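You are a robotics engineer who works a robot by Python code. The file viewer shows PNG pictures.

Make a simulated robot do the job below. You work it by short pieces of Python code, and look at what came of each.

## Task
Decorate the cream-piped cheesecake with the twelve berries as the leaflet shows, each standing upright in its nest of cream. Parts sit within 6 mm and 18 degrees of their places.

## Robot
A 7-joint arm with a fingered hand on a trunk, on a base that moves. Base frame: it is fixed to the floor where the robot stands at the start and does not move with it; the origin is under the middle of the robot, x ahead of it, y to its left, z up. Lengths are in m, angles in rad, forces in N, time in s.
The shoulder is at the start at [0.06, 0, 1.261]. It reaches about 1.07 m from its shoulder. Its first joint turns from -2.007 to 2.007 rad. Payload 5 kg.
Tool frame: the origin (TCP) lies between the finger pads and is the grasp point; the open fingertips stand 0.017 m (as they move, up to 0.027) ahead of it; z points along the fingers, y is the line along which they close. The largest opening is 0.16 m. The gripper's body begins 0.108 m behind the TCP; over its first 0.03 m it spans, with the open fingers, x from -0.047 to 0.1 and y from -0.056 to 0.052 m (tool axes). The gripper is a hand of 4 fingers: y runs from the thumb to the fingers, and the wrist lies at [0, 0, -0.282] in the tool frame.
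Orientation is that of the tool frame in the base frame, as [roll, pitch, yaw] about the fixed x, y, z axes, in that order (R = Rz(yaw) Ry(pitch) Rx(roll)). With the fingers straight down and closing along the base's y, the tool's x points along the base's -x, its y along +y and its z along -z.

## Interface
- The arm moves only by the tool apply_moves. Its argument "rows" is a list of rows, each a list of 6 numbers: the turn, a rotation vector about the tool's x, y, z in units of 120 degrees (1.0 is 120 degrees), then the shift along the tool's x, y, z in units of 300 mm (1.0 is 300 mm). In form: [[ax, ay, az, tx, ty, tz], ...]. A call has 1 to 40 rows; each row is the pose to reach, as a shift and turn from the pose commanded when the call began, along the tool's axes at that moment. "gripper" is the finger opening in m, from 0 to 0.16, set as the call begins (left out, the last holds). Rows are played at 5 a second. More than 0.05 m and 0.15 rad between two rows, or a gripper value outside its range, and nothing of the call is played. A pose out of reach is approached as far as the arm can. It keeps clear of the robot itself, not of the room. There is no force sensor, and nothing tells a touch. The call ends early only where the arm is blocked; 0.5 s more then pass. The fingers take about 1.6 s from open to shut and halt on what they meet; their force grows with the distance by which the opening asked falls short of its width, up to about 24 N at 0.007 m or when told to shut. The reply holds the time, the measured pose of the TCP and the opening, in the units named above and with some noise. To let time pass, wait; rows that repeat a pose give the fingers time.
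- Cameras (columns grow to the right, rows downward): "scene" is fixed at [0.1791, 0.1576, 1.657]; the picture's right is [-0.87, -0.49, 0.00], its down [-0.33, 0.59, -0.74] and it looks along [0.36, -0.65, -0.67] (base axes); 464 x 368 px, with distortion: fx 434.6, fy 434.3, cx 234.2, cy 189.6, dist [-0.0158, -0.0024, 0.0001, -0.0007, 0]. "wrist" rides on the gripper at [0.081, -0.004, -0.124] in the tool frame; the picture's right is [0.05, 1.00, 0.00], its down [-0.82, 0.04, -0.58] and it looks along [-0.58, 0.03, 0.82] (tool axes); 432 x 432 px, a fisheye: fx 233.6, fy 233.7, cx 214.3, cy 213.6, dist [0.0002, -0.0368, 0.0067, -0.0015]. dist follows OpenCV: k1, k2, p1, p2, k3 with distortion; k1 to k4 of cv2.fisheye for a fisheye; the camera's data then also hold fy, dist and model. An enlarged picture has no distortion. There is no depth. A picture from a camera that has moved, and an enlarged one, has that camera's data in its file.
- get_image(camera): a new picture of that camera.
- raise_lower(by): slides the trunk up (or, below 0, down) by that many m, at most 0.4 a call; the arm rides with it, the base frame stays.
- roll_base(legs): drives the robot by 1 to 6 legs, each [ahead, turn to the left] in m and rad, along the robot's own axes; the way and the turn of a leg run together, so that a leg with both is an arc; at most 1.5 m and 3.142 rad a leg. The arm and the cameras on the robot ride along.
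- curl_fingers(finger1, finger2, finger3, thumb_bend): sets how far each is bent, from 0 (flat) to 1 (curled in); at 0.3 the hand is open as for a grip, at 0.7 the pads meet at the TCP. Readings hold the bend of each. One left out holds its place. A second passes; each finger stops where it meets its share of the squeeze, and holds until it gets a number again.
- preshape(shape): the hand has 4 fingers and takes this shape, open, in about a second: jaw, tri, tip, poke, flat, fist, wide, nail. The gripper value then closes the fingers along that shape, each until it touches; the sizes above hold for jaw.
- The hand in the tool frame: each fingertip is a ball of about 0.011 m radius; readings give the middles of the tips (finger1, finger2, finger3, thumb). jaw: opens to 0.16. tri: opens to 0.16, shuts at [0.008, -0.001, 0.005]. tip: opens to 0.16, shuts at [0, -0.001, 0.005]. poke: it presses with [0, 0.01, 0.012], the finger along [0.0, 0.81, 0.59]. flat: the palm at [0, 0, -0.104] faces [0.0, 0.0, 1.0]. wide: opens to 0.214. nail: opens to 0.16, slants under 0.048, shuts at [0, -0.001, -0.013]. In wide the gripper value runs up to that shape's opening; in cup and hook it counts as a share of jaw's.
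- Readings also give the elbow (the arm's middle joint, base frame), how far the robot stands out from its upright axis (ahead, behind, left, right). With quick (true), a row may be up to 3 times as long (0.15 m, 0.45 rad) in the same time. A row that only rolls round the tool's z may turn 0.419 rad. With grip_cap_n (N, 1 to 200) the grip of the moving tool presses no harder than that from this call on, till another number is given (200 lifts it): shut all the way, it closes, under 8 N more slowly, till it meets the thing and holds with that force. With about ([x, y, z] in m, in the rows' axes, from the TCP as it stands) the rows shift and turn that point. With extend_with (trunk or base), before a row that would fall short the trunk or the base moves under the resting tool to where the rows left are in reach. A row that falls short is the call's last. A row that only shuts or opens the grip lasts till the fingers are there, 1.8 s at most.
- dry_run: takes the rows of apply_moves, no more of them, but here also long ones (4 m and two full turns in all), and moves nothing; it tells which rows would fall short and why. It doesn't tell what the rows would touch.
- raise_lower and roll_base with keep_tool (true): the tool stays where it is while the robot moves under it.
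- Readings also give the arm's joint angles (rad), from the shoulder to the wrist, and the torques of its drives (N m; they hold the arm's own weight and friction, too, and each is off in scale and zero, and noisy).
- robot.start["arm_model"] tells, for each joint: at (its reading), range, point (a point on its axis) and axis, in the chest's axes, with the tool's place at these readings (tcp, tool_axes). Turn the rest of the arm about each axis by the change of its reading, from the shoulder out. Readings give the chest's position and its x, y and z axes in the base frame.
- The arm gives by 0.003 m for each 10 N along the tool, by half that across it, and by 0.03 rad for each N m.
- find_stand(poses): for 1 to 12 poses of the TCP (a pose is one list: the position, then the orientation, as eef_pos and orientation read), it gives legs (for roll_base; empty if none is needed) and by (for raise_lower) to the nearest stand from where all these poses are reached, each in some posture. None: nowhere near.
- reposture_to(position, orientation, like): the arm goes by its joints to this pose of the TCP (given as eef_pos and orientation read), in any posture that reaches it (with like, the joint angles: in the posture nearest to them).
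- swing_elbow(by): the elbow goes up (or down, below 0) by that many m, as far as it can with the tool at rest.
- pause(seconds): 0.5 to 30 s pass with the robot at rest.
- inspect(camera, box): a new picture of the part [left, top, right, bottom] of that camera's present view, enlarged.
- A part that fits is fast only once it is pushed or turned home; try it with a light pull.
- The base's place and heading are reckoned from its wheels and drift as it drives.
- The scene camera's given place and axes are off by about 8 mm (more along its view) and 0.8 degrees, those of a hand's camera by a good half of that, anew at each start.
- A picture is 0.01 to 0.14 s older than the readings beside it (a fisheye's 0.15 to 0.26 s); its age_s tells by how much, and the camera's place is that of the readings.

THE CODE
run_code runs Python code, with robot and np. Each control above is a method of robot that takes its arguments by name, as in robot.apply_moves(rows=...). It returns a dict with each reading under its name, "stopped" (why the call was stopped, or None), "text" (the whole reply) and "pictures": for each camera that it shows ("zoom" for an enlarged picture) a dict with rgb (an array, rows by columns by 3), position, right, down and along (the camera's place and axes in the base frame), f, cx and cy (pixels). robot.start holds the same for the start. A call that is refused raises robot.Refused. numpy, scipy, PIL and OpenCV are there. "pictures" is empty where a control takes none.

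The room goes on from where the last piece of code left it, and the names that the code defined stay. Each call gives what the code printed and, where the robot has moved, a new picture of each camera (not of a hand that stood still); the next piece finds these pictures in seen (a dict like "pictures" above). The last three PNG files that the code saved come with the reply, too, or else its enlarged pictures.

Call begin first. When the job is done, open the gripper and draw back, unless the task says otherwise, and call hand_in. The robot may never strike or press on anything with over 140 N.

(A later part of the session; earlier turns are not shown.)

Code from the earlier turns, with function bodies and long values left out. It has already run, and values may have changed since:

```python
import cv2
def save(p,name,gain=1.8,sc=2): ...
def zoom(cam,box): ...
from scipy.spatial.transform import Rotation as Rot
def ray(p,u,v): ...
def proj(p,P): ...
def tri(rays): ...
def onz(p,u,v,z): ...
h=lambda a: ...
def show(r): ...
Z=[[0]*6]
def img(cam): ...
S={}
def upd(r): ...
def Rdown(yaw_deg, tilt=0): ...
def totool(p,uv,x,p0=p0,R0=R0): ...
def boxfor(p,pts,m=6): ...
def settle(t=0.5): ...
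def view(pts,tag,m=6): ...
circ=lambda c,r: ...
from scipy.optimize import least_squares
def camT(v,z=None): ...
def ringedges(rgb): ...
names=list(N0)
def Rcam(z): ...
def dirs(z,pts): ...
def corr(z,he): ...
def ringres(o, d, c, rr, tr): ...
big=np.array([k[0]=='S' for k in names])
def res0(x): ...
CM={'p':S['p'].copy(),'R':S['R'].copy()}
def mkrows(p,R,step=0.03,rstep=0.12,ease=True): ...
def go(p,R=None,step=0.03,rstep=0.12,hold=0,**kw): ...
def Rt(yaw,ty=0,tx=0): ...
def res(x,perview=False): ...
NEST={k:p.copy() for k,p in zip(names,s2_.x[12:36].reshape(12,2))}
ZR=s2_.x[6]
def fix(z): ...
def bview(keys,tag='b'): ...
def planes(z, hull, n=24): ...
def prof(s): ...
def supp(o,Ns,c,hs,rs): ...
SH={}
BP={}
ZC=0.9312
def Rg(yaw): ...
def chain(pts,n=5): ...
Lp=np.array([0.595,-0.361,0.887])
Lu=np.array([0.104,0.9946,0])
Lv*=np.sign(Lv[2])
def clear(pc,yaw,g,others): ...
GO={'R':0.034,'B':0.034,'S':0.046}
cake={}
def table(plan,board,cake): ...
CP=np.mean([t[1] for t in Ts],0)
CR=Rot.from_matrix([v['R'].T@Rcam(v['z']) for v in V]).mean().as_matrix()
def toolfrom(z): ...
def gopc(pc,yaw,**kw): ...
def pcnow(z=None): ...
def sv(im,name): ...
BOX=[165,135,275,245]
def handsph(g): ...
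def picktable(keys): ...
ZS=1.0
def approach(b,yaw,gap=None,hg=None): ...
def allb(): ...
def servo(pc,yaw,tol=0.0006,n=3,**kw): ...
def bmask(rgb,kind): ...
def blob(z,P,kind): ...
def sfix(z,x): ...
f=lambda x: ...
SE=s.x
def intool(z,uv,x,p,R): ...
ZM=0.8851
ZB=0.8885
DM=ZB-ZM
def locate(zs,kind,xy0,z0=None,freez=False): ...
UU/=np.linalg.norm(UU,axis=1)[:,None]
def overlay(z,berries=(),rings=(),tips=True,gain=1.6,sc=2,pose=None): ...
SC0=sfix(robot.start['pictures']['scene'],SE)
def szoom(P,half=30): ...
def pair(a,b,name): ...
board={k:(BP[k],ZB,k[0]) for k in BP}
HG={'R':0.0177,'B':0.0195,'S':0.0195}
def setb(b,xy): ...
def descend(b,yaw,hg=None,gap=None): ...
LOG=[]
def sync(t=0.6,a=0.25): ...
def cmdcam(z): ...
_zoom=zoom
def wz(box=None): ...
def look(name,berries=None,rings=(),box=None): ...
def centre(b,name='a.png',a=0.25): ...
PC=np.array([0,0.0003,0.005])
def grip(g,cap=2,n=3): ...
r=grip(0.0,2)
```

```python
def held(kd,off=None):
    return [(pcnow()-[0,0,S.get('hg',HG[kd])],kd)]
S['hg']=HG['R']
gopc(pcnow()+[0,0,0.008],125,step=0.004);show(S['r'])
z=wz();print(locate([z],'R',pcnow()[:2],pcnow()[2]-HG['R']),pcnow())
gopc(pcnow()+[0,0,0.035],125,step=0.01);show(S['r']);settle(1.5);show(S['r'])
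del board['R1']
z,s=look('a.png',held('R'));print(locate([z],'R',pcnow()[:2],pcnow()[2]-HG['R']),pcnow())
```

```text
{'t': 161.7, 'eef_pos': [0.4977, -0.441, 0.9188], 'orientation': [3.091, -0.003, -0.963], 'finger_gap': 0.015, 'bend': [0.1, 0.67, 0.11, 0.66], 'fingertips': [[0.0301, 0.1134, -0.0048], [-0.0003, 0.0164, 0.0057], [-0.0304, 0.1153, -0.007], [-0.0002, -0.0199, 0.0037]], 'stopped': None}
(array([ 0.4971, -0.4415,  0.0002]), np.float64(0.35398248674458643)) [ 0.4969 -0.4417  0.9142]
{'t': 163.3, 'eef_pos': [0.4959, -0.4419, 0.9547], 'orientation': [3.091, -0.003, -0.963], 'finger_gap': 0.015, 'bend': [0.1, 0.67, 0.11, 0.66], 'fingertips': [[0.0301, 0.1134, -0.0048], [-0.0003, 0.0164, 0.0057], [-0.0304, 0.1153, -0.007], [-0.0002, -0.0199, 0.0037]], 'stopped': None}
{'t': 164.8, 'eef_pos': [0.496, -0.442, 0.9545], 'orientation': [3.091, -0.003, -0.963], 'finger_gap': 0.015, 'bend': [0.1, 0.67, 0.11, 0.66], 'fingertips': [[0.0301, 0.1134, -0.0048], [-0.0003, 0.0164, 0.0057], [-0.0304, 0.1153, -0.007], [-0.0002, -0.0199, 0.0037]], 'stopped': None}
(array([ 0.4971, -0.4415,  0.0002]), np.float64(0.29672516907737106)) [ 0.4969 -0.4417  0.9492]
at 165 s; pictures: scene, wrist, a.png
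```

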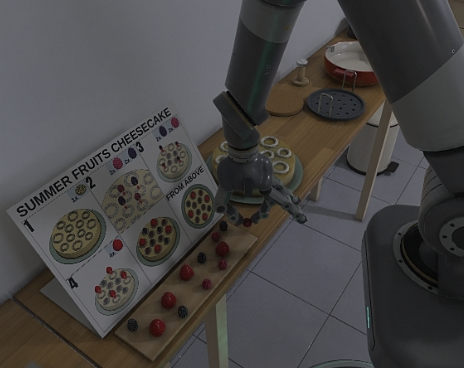

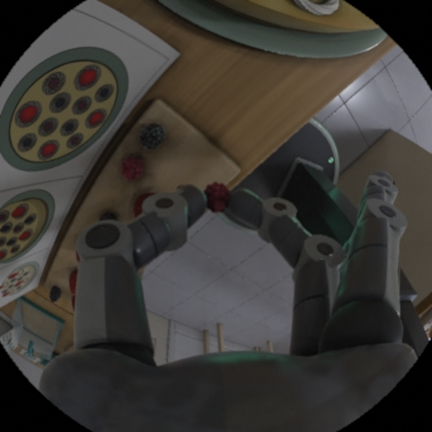

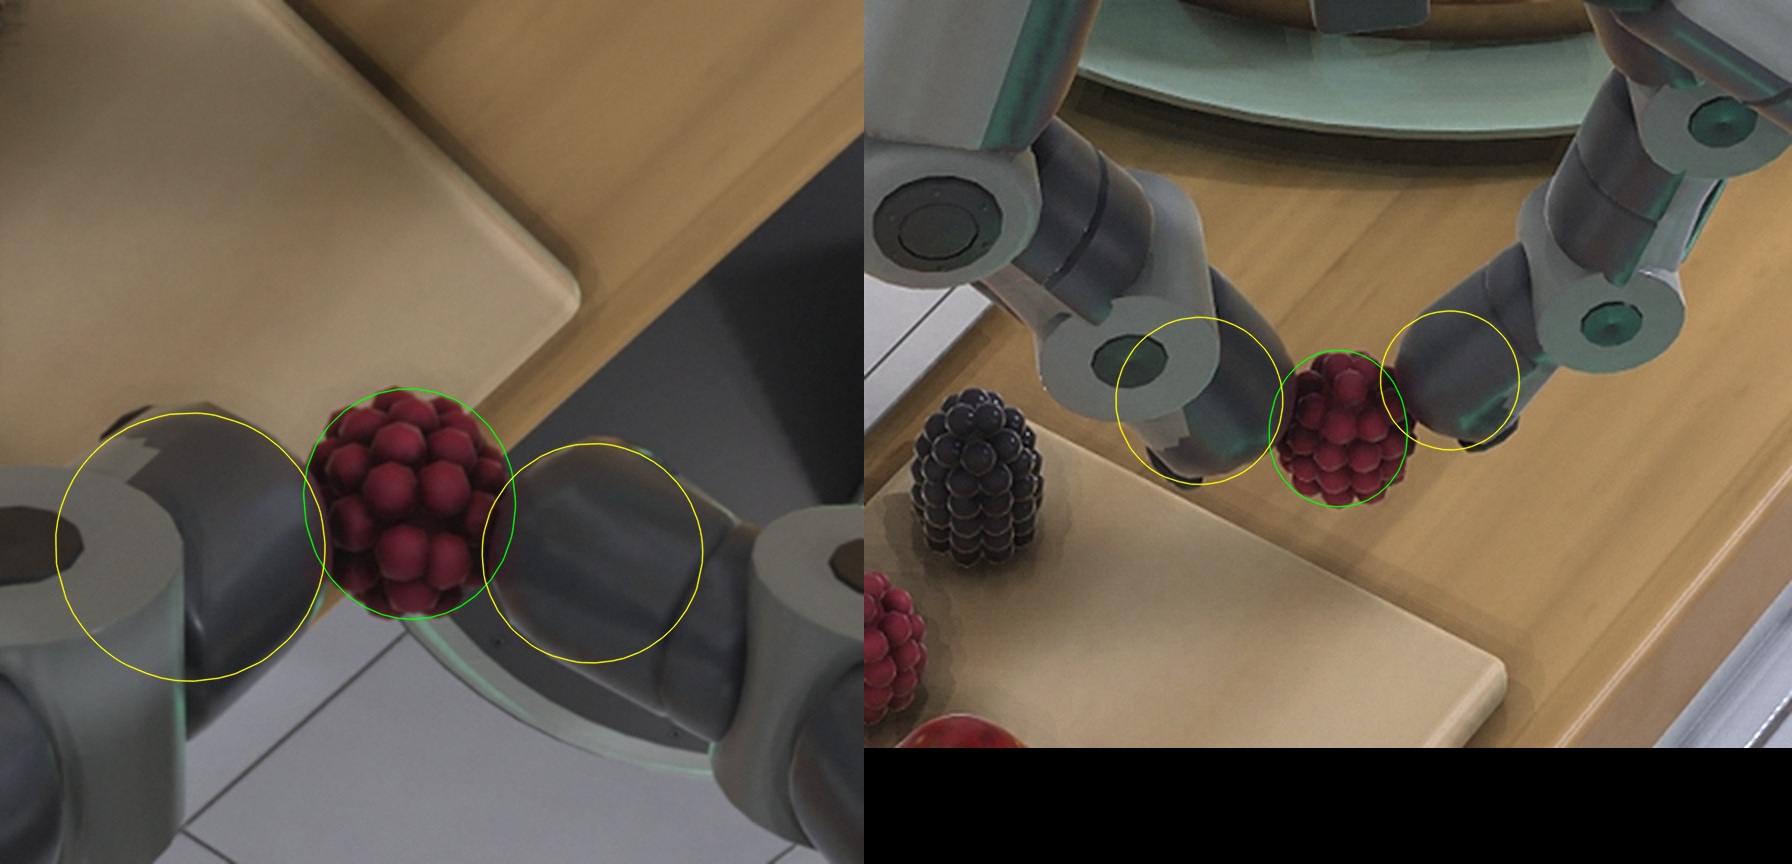

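```python
def handsph(g,shut=False):
    e=g-0.02;yf=g/2+.0105;yt=-g/2-.0122
    s=chain([(0,yf,.0065,.0103),(0,yf+.020,-.011,.012),(0,.055+.4*e,-.050,.013),(0,.045,-.11,.016)])
    s+=chain([(0,yt,.0042,.0122),(0,yt-.0115,-.0173,.014),(0,-.058-.4*e,-.0517,.0155),(0,-.042,-.11,.018)])
    for x in(-.004,0,.004): s+=[np.array([x,yt-.0037,.0172,.0017]),np.array([x,yf-.0003,.017,.0017]),np.array([x,yf+.005,.0145,.0017])]
    for x in(-.03,.03):
        s+=chain([(x,.1245,-.015,.0115),(x,.105,-.04,.013),(x,.045,-.115,.016)])
        if shut: s+=chain([(x,.114,-.005,.012),(x,.10,-.033,.013),(x,.045,-.115,.016)])
    for x in(-.03,0.03):
        for y in(-.037,.037): s.append(np.array([x,y,-.128,.022]))
    s+=[np.array([.085,y,-.135,.025]) for y in(-.015,.01)]
    return np.array(s)
def clear(pc,yaw,g,others,shut=True,rings=False):
    R=Rg(yaw);s=handsph(g,shut);P=pc+(s[:,:3]-PC)@R.T;r=s[:,3]
    q=P-Lp;u=np.clip(q@Lu,-0.15,0.29);v=np.clip(q@Lv,-0.02,0.32)
    d={'leaf':(np.linalg.norm(q-u[:,None]*Lu-v[:,None]*Lv,axis=1)-r).min()}
    for k,(xy,z0,kind) in others.items():
        hs,rs=prof(SH[kind]);rho=np.linalg.norm(P[:,:2]-xy,axis=1)
        d[k]=(np.hypot(np.clip(rho[:,None]-rs[None]-0.0005,0,None),P[:,2:3]-z0+DM-hs[None]).min(1)-r).min()
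    if pc[1]>-0.5:
        rho=np.linalg.norm(P[:,:2]-[0.5955,-0.669],axis=1);d['cake']=(np.hypot(np.clip(rho-0.115,0,None),np.clip(P[:,2]-0.94,0,None))-r).min()
    if rings:
        d={k:(np.hypot(np.linalg.norm(P[:,:2]-xy,axis=1)-(0.0207 if k[0]=='S' else 0.016),P[:,2]-ZR)-0.0045-r).min() for k,xy in NEST.items()}
        return d
    k=min(d,key=d.get);return d[k],k
GH={'R':0.015,'B':0.017,'S':0.026};GR={'R':0.023,'B':0.025,'S':0.034};HP={'R':0.0205,'B':0.0205,'S':0.0205}
def placetable(nn,kd,ys=range(70,231,10),hp=None):
    pc=np.r_[NEST[nn],ZC+(hp or HP[kd])];out=[]
    for y in ys:
        c=min(clear(pc,y,GH[kd],cake)[0],clear(pc,y,GR[kd],cake)[0]);d=clear(pc,y,GR[kd],cake,rings=True);d2=clear(pc,y,GH[kd],cake,rings=True)
        out.append('%d:%d/%.1f'%(y,c*1000,1000*min(v for k,v in d.items() if k!=nn)))
    print(nn,'own ring %.1f'%(1000*min(d[nn],d2[nn])),' '.join(out))
placetable('i_bl','R')
def ringfit(z):
    zf=fix(z);im=cv2.resize(z['rgb'],None,fx=2,fy=2,interpolation=cv2.INTER_CUBIC).astype(float)
    f=im[...,2]/(im[...,0]+1);gr=im[...,1]/(im[...,0]+1)
    m=cv2.morphologyEx(((f>0.75)&(im[...,0]>50)).astype(np.uint8),cv2.MORPH_OPEN,np.ones((3,3),np.uint8))
    yel=cv2.dilate(((f<0.66)&(gr>0.75)).astype(np.uint8),np.ones((7,7),np.uint8))
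    br=cv2.dilate(((f>0.85)&(im[...,0]>np.percentile(im[...,0],55))).astype(np.uint8),np.ones((13,13),np.uint8))
    cs,_=cv2.findContours(m,cv2.RETR_LIST,cv2.CHAIN_APPROX_NONE)
    pts=np.vstack([c[:,0] for c in cs if len(c)>40])[::3];pts=pts[(yel[pts[:,1],pts[:,0]]>0)&(br[pts[:,1],pts[:,0]]>0)]
    Rc=np.stack([zf['right'],zf['down'],zf['along']],1);d=dirs(z,(pts-.5)/2)@Rc.T;o=zf['position']
    cc=np.array([np.r_[NEST[k],ZR] for k in names]);rr=np.where(big,0.0207,0.016)
    q=o+d*((ZR-o[2])/d[:,2])[:,None];D=np.abs(np.linalg.norm(q[:,None,:2]-cc[None,:,:2],axis=2)-rr);j=D.argmin(1);ok=D.min(1)<0.009
    d=d[ok];j=j[ok];piv=pcnow()
    def f_(x):
        Q=Rot.from_rotvec(x[3:]).as_matrix();return np.r_[ringres(piv+Q@(o-piv)+x[:3],d@Q.T,cc[j],rr[j],0.0041)*1000,x[3:]/0.002]
    s=least_squares(f_,np.zeros(6),x_scale=0.001,loss='soft_l1',f_scale=1.0)
    s=least_squares(f_,s.x,x_scale=0.001,loss='cauchy',f_scale=0.5)
    return s.x,np.median(abs(s.fun)),len(j),len(set(j))
def cakesync(apply=True):
    settle(0.6);w=img('wrist')
    z=wz([100,60,335,295]);x,e,n,nr=ringfit(z)
    print('cake fit mm',(x[:3]*1000).round(1),'mrad',(x[3:]*1000).round(1),'res %.2f'%e,n,nr,'reading',((S['p']-CM['p'])*1000).round(1))
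    assert e<0.5 and np.linalg.norm(x[:3])<0.005,'cake fit is off'
    if apply:
        piv=pcnow();Q=Rot.from_rotvec(x[3:]*0.5).as_matrix();CM['p']=piv+Q@(CM['p']-piv)+x[:3];CM['R']=Q@CM['R']
    return x
gopc(np.r_[pcnow()[:2],1.0],125,step=0.02)
gopc(np.r_[NEST['i_bl'],1.0],110,step=0.025);S['yaw']=110
gopc(np.r_[NEST['i_bl'],ZC+0.045],110,step=0.015)
cakesync();look('a.png',held('R'),names);show(S['r'])
```

```text
i_bl own ring -0.0 70:90/5.4 80:82/5.3 90:75/5.3 100:69/2.0 110:66/-0.4 120:65/-1.3 130:66/-1.1 140:66/-1.3 150:59/-0.1 160:55/2.5 170:53/5.3 180:55/5.2 190:59/5.5 200:48/5.8 210:38/6.3 220:31/7.4 230:30/6.9
cake fit mm [-0.4 -1.5  1.8] mrad [ 3.5 -0.2 -0.8] res 0.22 1686 12 reading [-0.6 -1.2 -0.2]
{'t': 171.2, 'eef_pos': [0.6232, -0.6476, 0.981], 'orientation': [3.091, -0.001, -1.221], 'finger_gap': 0.015, 'bend': [0.1, 0.67, 0.11, 0.66], 'fingertips': [[0.0301, 0.1134, -0.0048], [-0.0003, 0.0164, 0.0057], [-0.0304, 0.1153, -0.007], [-0.0002, -0.0199, 0.0037]], 'stopped': None}
at 171 s; pictures: scene, wrist, a.png
```

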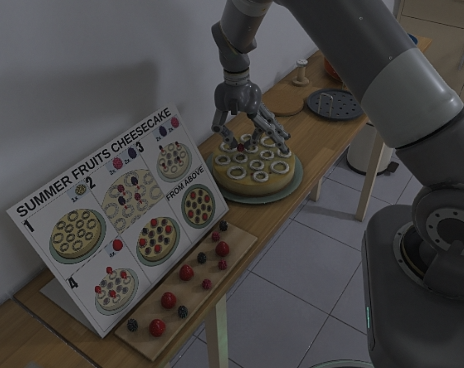

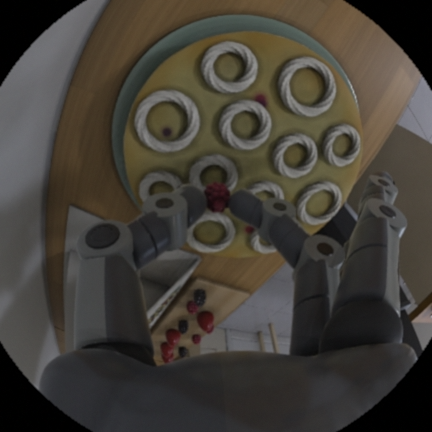

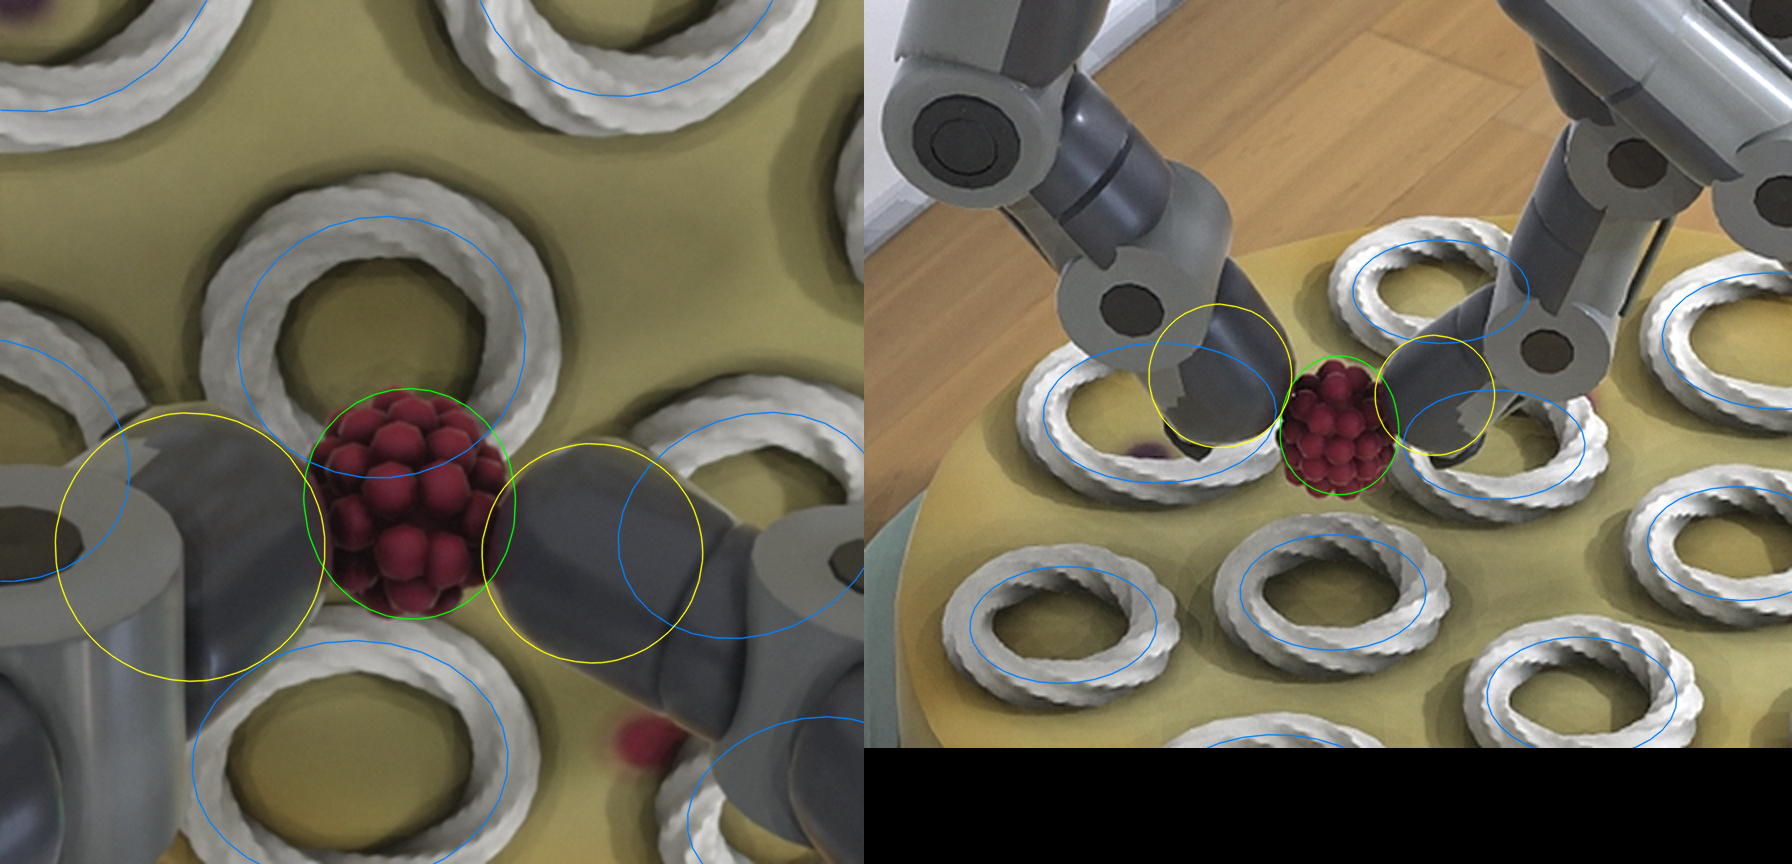

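```python
HP={'R':0.021,'B':0.021,'S':0.021}
yaw=90;S['yaw']=yaw;nn='i_bl'
gopc(np.r_[NEST[nn],ZC+0.045],yaw);gopc(np.r_[NEST[nn],ZC+0.028],yaw,step=0.008)
cakesync()
gopc(np.r_[NEST[nn],ZC+HP['R']],yaw,step=0.003)
cakesync();print((pcnow()-np.r_[NEST[nn],ZC])*1000);look('a.png',held('R'),names);print(S['r']['text'])
```

```text
cake fit mm [ 0.3  1.3 -0.5] mrad [ 3.8 -0.3 -0.5] res 0.20 1590 12 reading [ 0.9  1.8 -0.7]
cake fit mm [-0.7 -0.   0.6] mrad [ 3.8 -0.6 -0.4] res 0.19 1612 12 reading [ 0.6  0.9 -0.4]
[-0.7466 -0.0219 21.5944]
t: 176.3
eef_pos: [0.6244, -0.6457, 0.9568]
orientation: [3.091, 0.0, -1.572]
finger_gap: 0.015
shape: tip
bend: [0.1, 0.67, 0.11, 0.66]
fingertips: [[0.0301, 0.1134, -0.0048], [-0.0003, 0.0164, 0.0057], [-0.0304, 0.1153, -0.007], [-0.0002, -0.0199, 0.0037]]
joint angles: [0.508, 0.881, -0.536, 1.597, 0.248, 0.997, 1.983]
joint torques: [-1.01, -24.25, -5.0, -6.3, -0.11, -0.27, -0.11]
elbow: [0.4353, -0.4083, 1.48]
trunk travel left (down, up): [-0.87, 0.12]
robot x, y, heading: [0.0681, -0.3548, 0.351]
stands out: [0.505, 0.302, 0.345, 0.568]
chest position: [0.0658, -0.3578, 1.2614]
chest axes: [[0.9396, 0.3423, -0.0001], [-0.3423, 0.9396, 0.0001], [0.0001, -0.0001, 1.0]]
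at 176 s; pictures: scene, wrist, a.png
```

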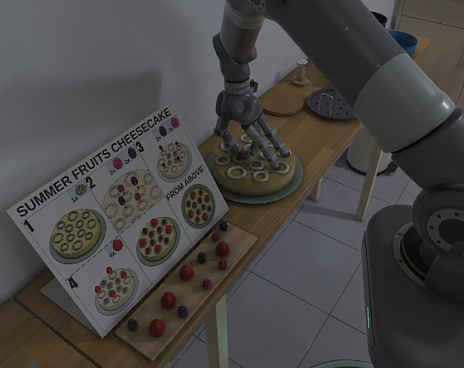

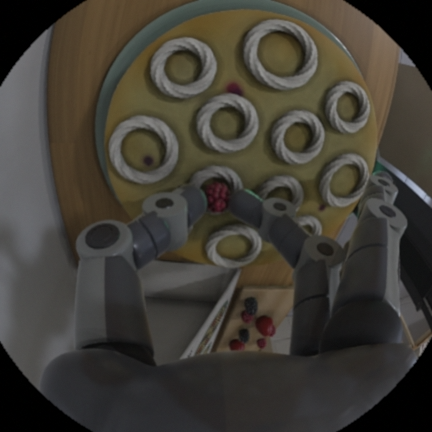

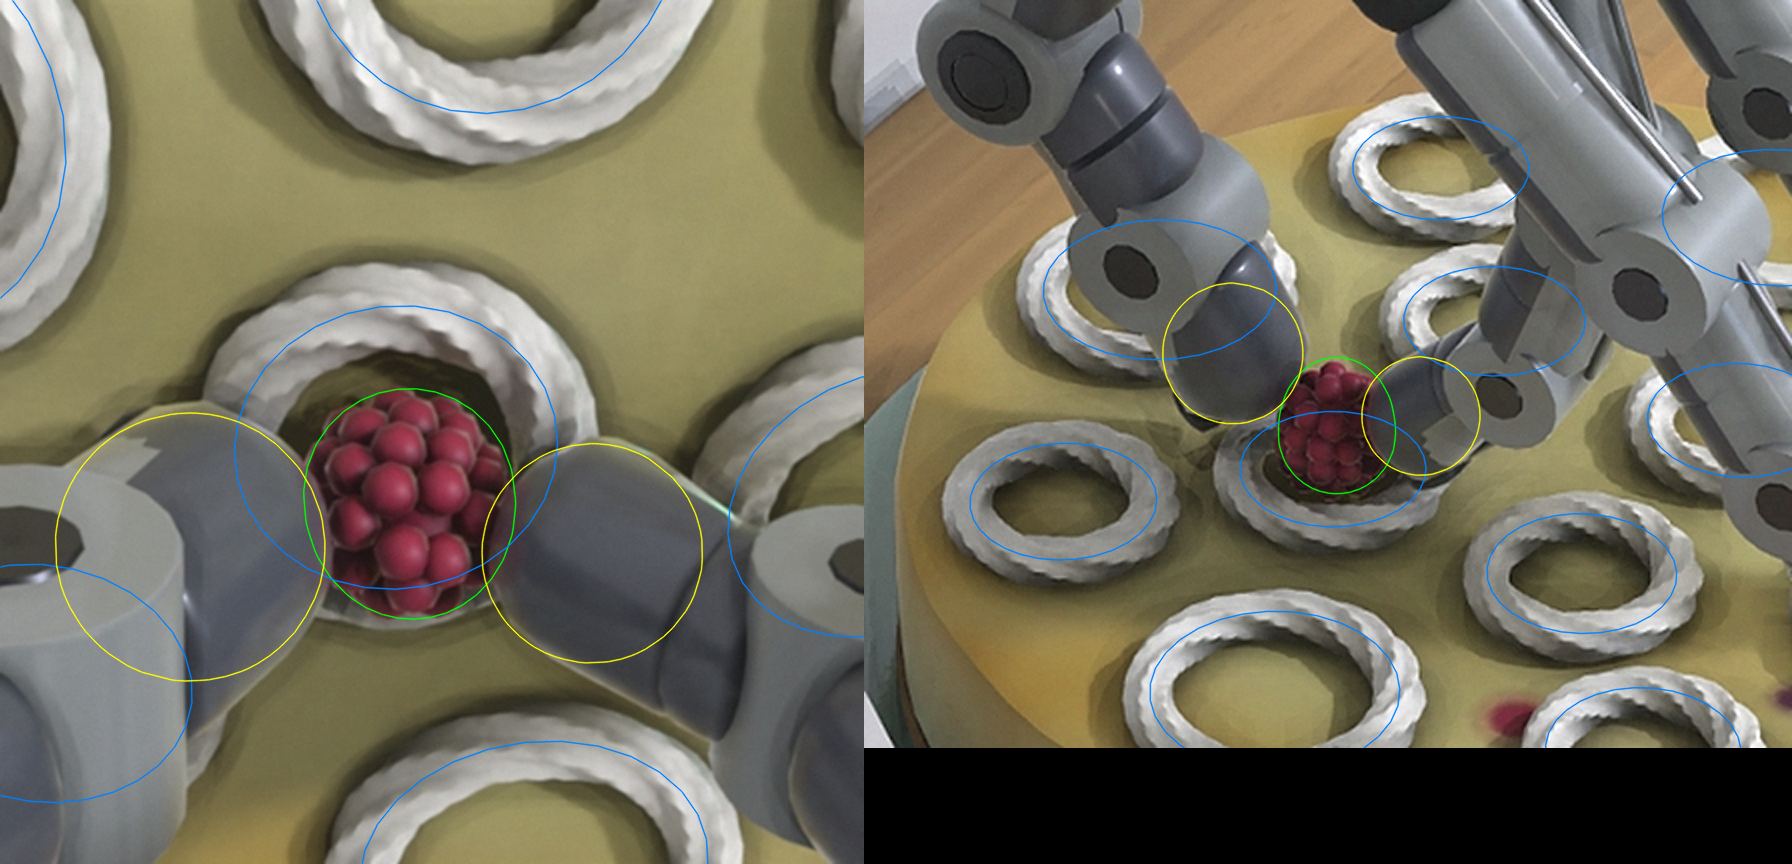

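```python
def cakesync(apply=True,ra=0.1):
    settle(0.6)
    z=wz([100,60,335,295]);x,e,n,nr=ringfit(z)
    print('cake fit mm',(x[:3]*1000).round(1),'mrad',(x[3:]*1000).round(1),'res %.2f'%e,n,nr,'reading',((S['p']-CM['p'])*1000).round(1))
    assert e<0.5 and np.linalg.norm(x[:3])<0.005,'cake fit is off'
    if apply:
        piv=pcnow();Q=Rot.from_rotvec(x[3:]*ra).as_matrix();CM['p']=piv+Q@(CM['p']-piv)+x[:3];CM['R']=Q@CM['R']
    return x
gopc(np.r_[NEST[nn],ZC+0.0203],yaw,step=0.003);cakesync();print((pcnow()-np.r_[NEST[nn],ZC])*1000);show(S['r'])
r=grip(0.023,2,n=4);show(r);settle(0.8);show(S['r'])
cake[nn]=(NEST[nn],ZC,'R')
look('a.png',None,names)
gopc(pcnow()+[0,0,0.012],yaw,step=0.004);gopc(np.r_[NEST[nn],1.0],yaw,step=0.015)
settle();z=wz([165,90,275,200]);s=szoom(np.r_[NEST[nn],ZC+0.01]);pair(overlay(z,allb(),names),overlay(s,allb(),names,gain=2),'b.png')
```

```text
cake fit mm [ 0.5 -0.2 -0.4] mrad [ 4.4 -0.7 -0.7] res 0.21 1503 12 reading [ 1.6  0.6 -1.2]
[ 0.4966 -0.1928 19.8775]
{'t': 177.6, 'eef_pos': [0.6254, -0.646, 0.9553], 'orientation': [3.091, 0.0, -1.572], 'finger_gap': 0.015, 'bend': [0.1, 0.67, 0.11, 0.66], 'fingertips': [[0.0301, 0.1134, -0.0048], [-0.0003, 0.0164, 0.0057], [-0.0304, 0.1153, -0.007], [-0.0002, -0.0199, 0.0037]], 'stopped': None}
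{'t': 179.2, 'eef_pos': [0.6254, -0.6459, 0.9554], 'orientation': [3.091, 0.0, -1.572], 'finger_gap': 0.0221, 'bend': [0.02, 0.64, 0.03, 0.64], 'fingertips': [[0.03, 0.1238, -0.0138], [0.0008, 0.0217, 0.0056], [-0.0299, 0.1225, -0.0128], [0.0002, -0.024, 0.0044]], 'stopped': None}
{'t': 180.0, 'eef_pos': [0.6254, -0.646, 0.9553], 'orientation': [3.091, 0.0, -1.572], 'finger_gap': 0.0221, 'bend': [0.01, 0.64, 0.02, 0.64], 'fingertips': [[0.0297, 0.1247, -0.0158], [0.0008, 0.0217, 0.0056], [-0.0299, 0.1225, -0.0128], [0.0002, -0.024, 0.0044]], 'stopped': None}
at 183 s; pictures: scene, wrist, a.png, b.png
```

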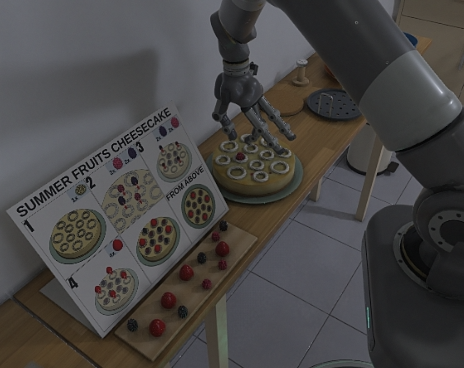

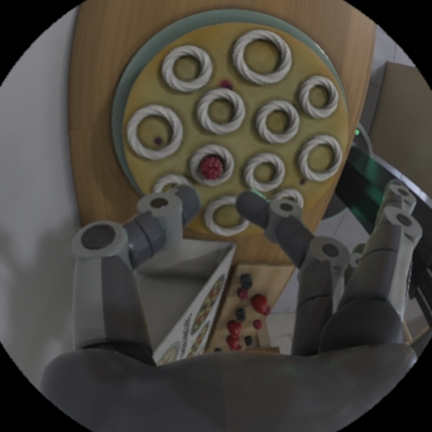

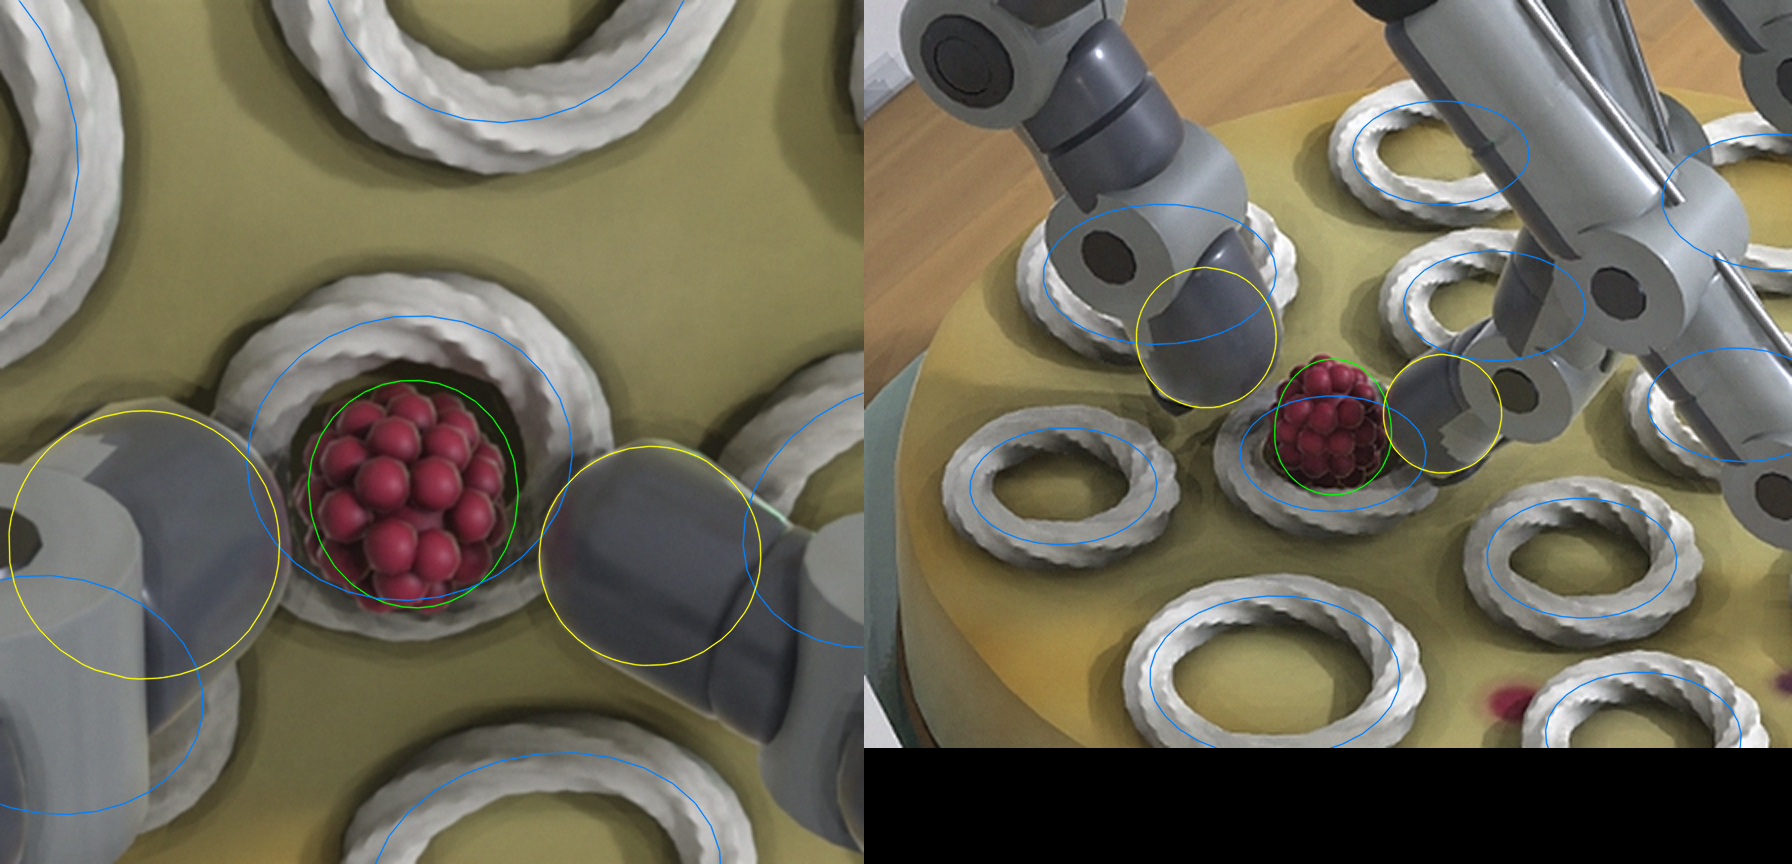

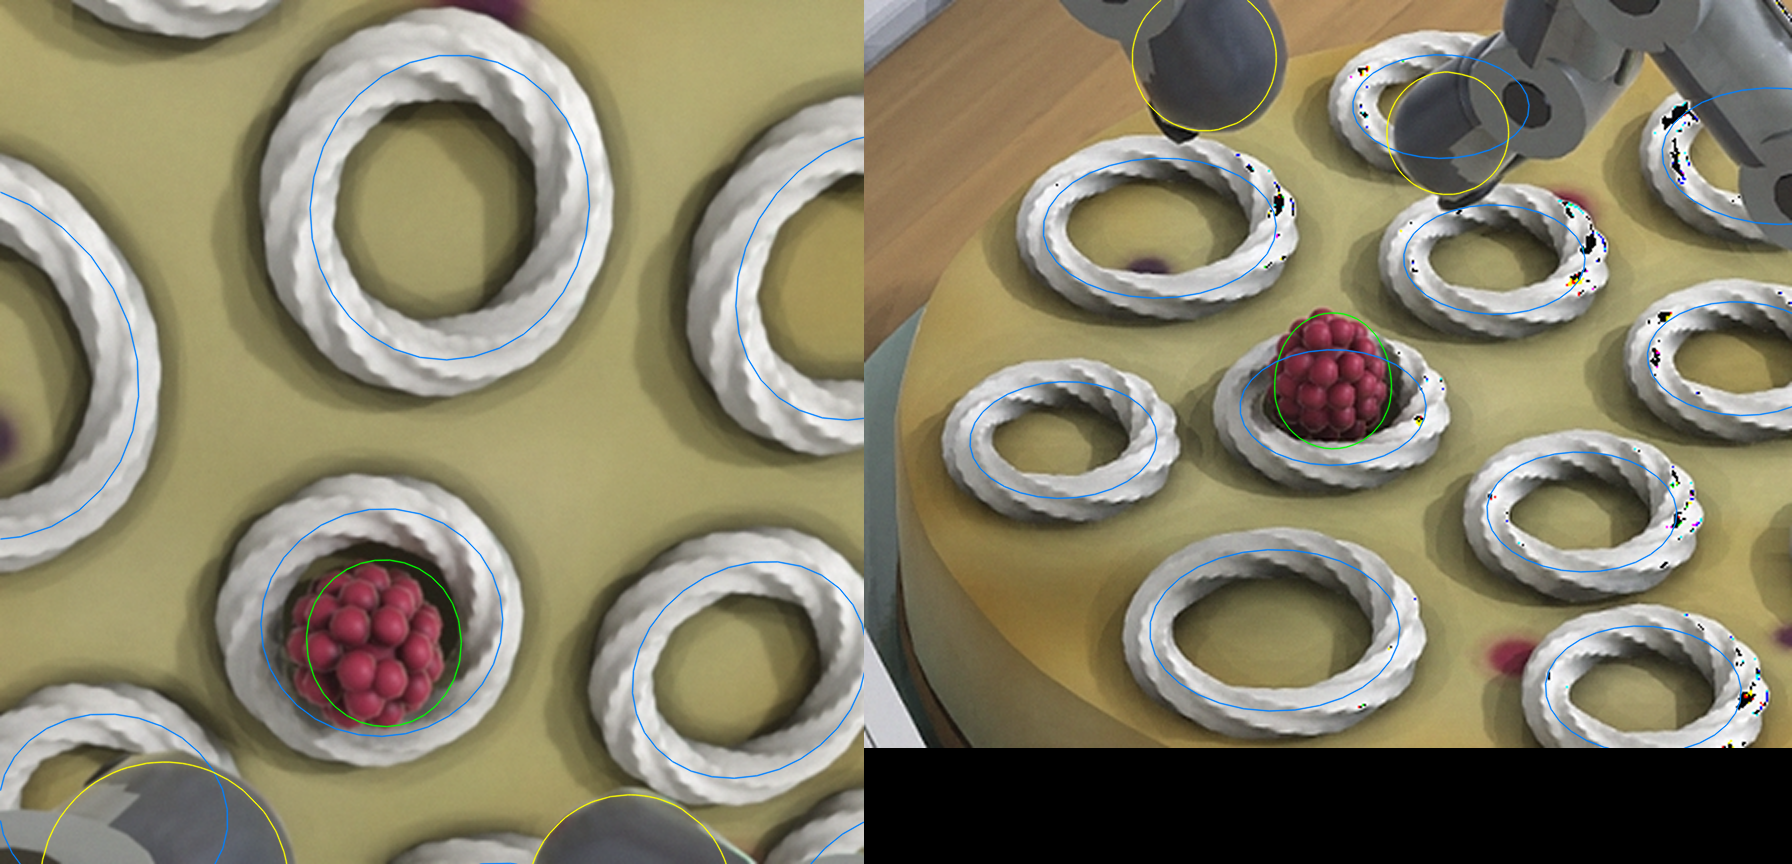

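```python
_ov=overlay
def overlay(z,berries=(),rings=(),tips=True,gain=1.6,sc=2,pose=None): return _ov(z,berries,rings,tips,float(gain),sc,pose)
def picktable(keys,ys=range(0,201,10)):
    for b in keys:
        o={k:v for k,v in board.items() if k!=b};kd=b[0];pc=np.r_[board[b][0],ZB+HG[kd]]
        print(b,' '.join('%d:%d%s'%(y,1000*c,k[:2]) for y in ys for c,k in [min(clear(pc,y,GO[kd],o,False),clear(pc,y,GH[kd],o,True))]))
def checkboard():
    s=sfix(zoom('scene',[110,210,270,368]),SE);return s
def descend(b,yaw,hg=None,gap=None):
    kd=b[0];hg=hg or HG[kd];gap=gap or GO[kd];S['hg']=hg;S['b']=b
    p=pcnow()
    if p[2]<ZS-0.01: gopc(np.r_[p[:2],ZS],S['yaw'])
    if p[1]<-0.52 and p[0]>0.56: gopc(np.r_[0.53,-0.55,ZS],(S['yaw']+yaw)/2,gripper=gap)
    gopc(np.r_[BP[b]-[0.025,0],0.985],yaw,gripper=gap,grip_cap_n=2);S['yaw']=yaw
    sync(a=0.4)
    gopc(np.r_[BP[b],0.95],yaw,step=0.02);w,d,dr=sync(a=0.4)
    z=wz();x,e=locate([z],kd,BP[b]);print('hover',d,dr,'located',x,e,'was',BP[b],'q',S['r']['joint angles'])
    zz=wz([110,70,330,290]);sv(overlay(zz,allb()),'b.png')
    assert x is not None and e<0.7 and np.linalg.norm(x[:2]-BP[b])<0.004,'berry moved'
    setb(b,x)
    gopc(np.r_[BP[b],ZB+hg+0.007],yaw,step=0.01);w,d,dr=sync(a=0.3)
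    z=wz();x,e=locate([z],kd,BP[b]);print('mid',d,dr,x,e)
    if x is not None and e<0.7 and np.linalg.norm(x[:2]-BP[b])<0.003:setb(b,x)
    gopc(np.r_[BP[b],ZB+hg],yaw,step=0.004);x,off=centre(b)
    if off is not None and 0.0005<np.linalg.norm(off)<0.003:
        gopc(np.r_[BP[b],ZB+hg],yaw);x,off=centre(b,a=0.15)
    return x,off
def take(cap=2):
    b=S['b'];kd=b[0];yaw=S['yaw']
    grip(0.0,cap);settle(0.8);print('gap',S['r']['finger_gap'])
    gopc(pcnow()+[0,0,0.008],yaw,step=0.004);gopc(np.r_[pcnow()[:2],0.955],yaw,step=0.01);settle(0.5)
    z,s=look('a.png',held(kd));x,e=locate([z],kd,pcnow()[:2],pcnow()[2]-S['hg'])
    print('held gap',S['r']['finger_gap'],None if x is None else (CM['R'].T@(np.r_[x[:2],pcnow()[2]]-pcnow())*1000).round(1),e)
    assert S['r']['finger_gap']>0.01,'nothing held'
    board.pop(b,None)
def carry(nn,yaw,hp=None):
    kd=S['b'][0];hp=hp or HP[kd];S['nn']=nn
    gopc(np.r_[pcnow()[:2]-[0.02,0],ZS+0.005],S['yaw'],step=0.02)
    gopc(np.r_[0.54,-0.56,ZS+0.005],(S['yaw']+yaw)/2,step=0.025)
    gopc(np.r_[NEST[nn],ZS+0.005],yaw,step=0.025);S['yaw']=yaw
    gopc(np.r_[NEST[nn],ZC+0.055],yaw,step=0.012);cakesync()
    gopc(np.r_[NEST[nn],ZC+hp+0.007],yaw,step=0.008);cakesync()
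    gopc(np.r_[NEST[nn],ZC+hp],yaw,step=0.003);cakesync()
    print('at',((pcnow()-np.r_[NEST[nn],ZC])*1000).round(1),'gap',S['r']['finger_gap'],'q',S['r']['joint angles']);look('c.png',held(kd),names)
def release(g=None,dz=0):
    nn=S['nn'];kd=S['b'][0];yaw=S['yaw']
    if dz: gopc(pcnow()+[0,0,dz],yaw)
    grip(g or GR[kd],2,n=4);settle(0.8);cake[nn]=(NEST[nn],ZC,kd)
    gopc(pcnow()+[0,0,0.014],yaw,step=0.004);gopc(np.r_[NEST[nn],ZS],yaw,step=0.012)
    cakesync();z=wz([155,90,275,210]);s=szoom(np.r_[NEST[nn],ZC+0.01]);pair(overlay(z,allb(),names,gain=1.4),overlay(s,allb(),names,gain=1.8),'a.png')
    x,e=locate([z],kd,NEST[nn],ZC);print('placed',nn,None if x is None else ((x[:2]-NEST[nn])*1000).round(1),e)
HP={'R':0.0203,'B':0.0205,'S':0.0205}
picktable(['R2','R3']);placetable('i_fr','R')
x,off=descend('R3',145)
```

```text
R2 0:-5S1 10:-10S1 20:-12S1 30:-13S1 40:-12S1 50:-9S1 60:-4S1 70:0S1 80:0B2 90:-4B2 100:-5B2 110:-3B2 120:0B2 130:5B2 140:11B2 150:10S1 160:6S1 170:1S1 180:-3S1 190:-7S1 200:-11S1
R3 0:0S4 10:4S4 20:10R2 30:11B2 40:9B2 50:6S2 60:1S2 70:-3S2 80:-7S2 90:-8S2 100:-6S2 110:-1S2 120:3S2 130:8S2 140:13S2 150:13R2 160:8R2 170:2S1 180:2S1 190:4R4 200:2S1
i_fr own ring -0.2 70:41/2.1 80:36/2.0 90:32/1.9 100:28/2.3 110:24/3.5 120:22/3.1 130:21/3.2 140:22/3.1 150:25/3.7 160:29/2.1 170:33/2.0 180:37/1.9 190:42/2.3 200:46/4.3 210:49/7.5 220:53/6.9 230:50/5.9
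hover [ 0.8  0.1 -2.5] [-5.2 -0.7 -1.8] located [ 0.5059 -0.2822  0.0004] 0.1276093222632634 was [ 0.5069 -0.2828] q [-0.112, 0.513, -0.314, 2.267, 0.138, 0.508, 1.988]
mid [-0.7 -0.2 -0.4] [-5.9  0.  -2. ] [ 0.5067 -0.282   0.0005] 0.13459685640727007
down [-0.5  0.4  0.2] [ 1.2  3.8 -1.9] h 17.7 berry in tool (mm) [0.  0.6 0. ] 0.1339609192534393 gap 0.0336 [[0.0002, 0.0277, 0.0065], [-0.0002, -0.0308, 0.0041]]
down [-0.5  0.3 -0.2] [ 1.8  4.3 -2.1] h 17.7 berry in tool (mm) [ 0.5 -0.2 -0. ] 0.1469128495719925 gap 0.0336 [[0.0002, 0.0277, 0.0065], [-0.0002, -0.0308, 0.0041]]
at 196 s; pictures: scene, wrist, b.png, a.png
```

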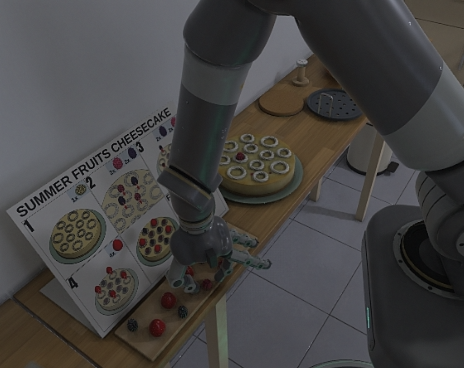

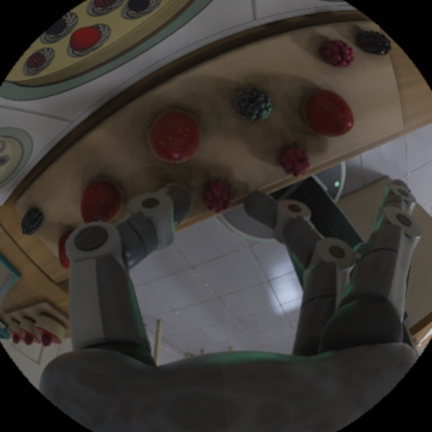

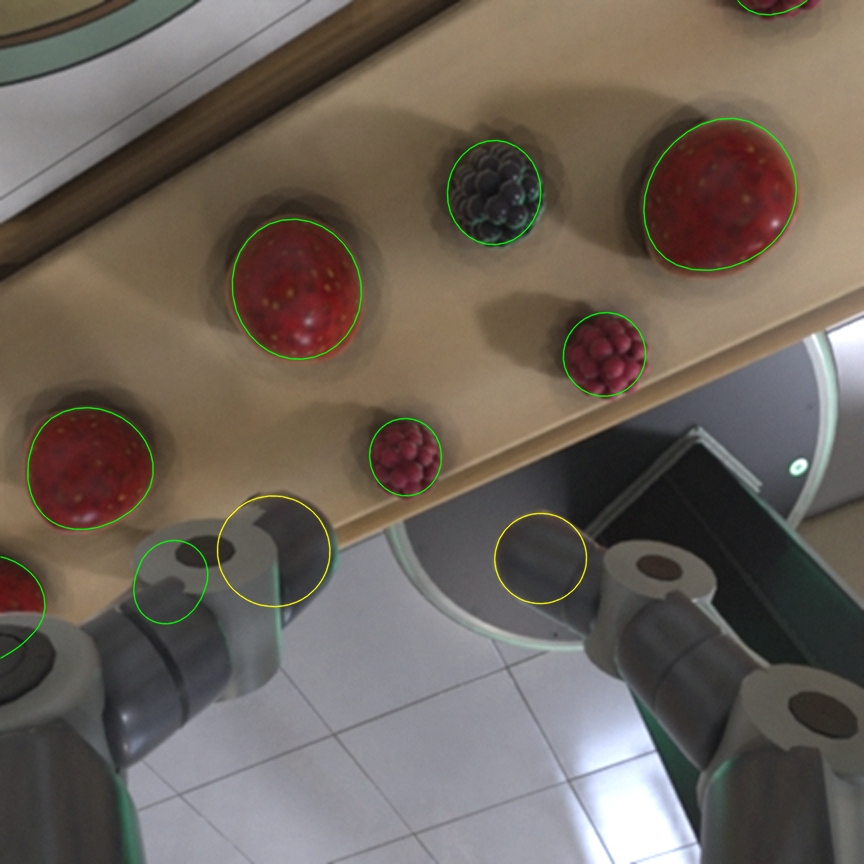

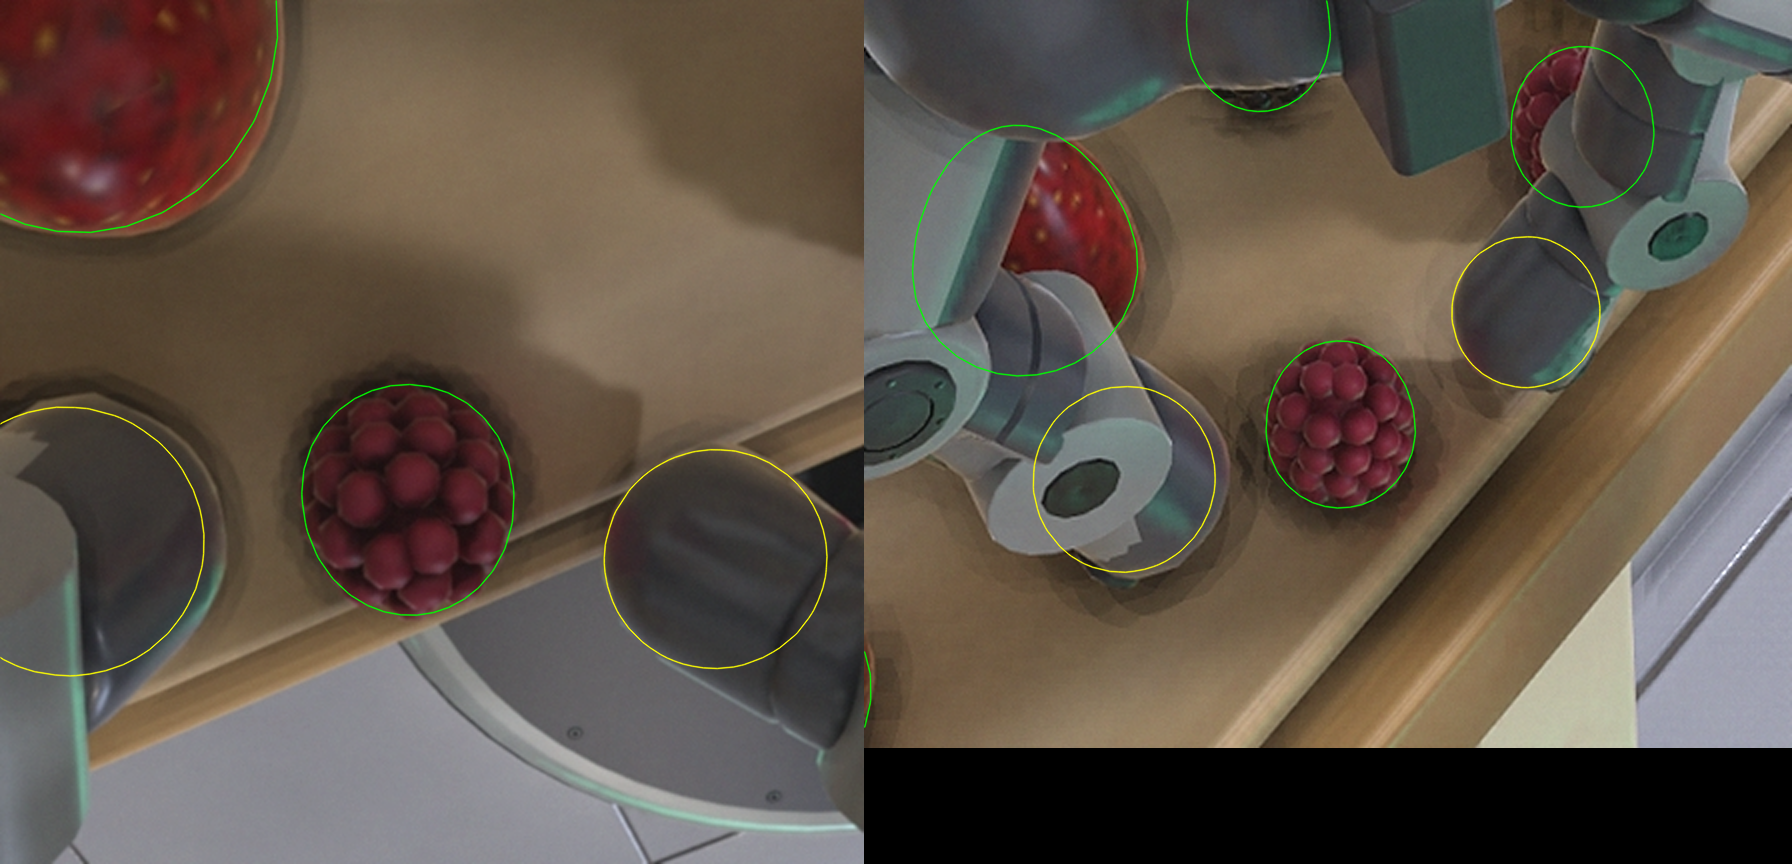

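```python
take();carry('i_fr',125)
```

```text
gap 0.0171
held gap 0.0162 [ 0.5 -0.2 -0. ] 0.3000321991011319
cake fit mm [-0.1 -1.2  0.6] mrad [0.8 2.8 4. ] res 0.19 1462 12 reading [-0.5  0.1  0.1]
cake fit mm [ 0.5 -0.1 -1.1] mrad [0.7 1.8 4. ] res 0.18 1369 11 reading [ 1.3  1.5 -1.6]
cake fit mm [-0.4 -0.4  0.1] mrad [0.1 1.5 4.3] res 0.18 1351 11 reading [-0.3 -0.3 -0.6]
at [-0.4 -0.4 20.4] gap 0.0161 q [0.677, 0.799, -0.422, 1.705, 0.152, 0.852, 1.384]
at 215 s; pictures: scene, wrist, a.png, c.png
```

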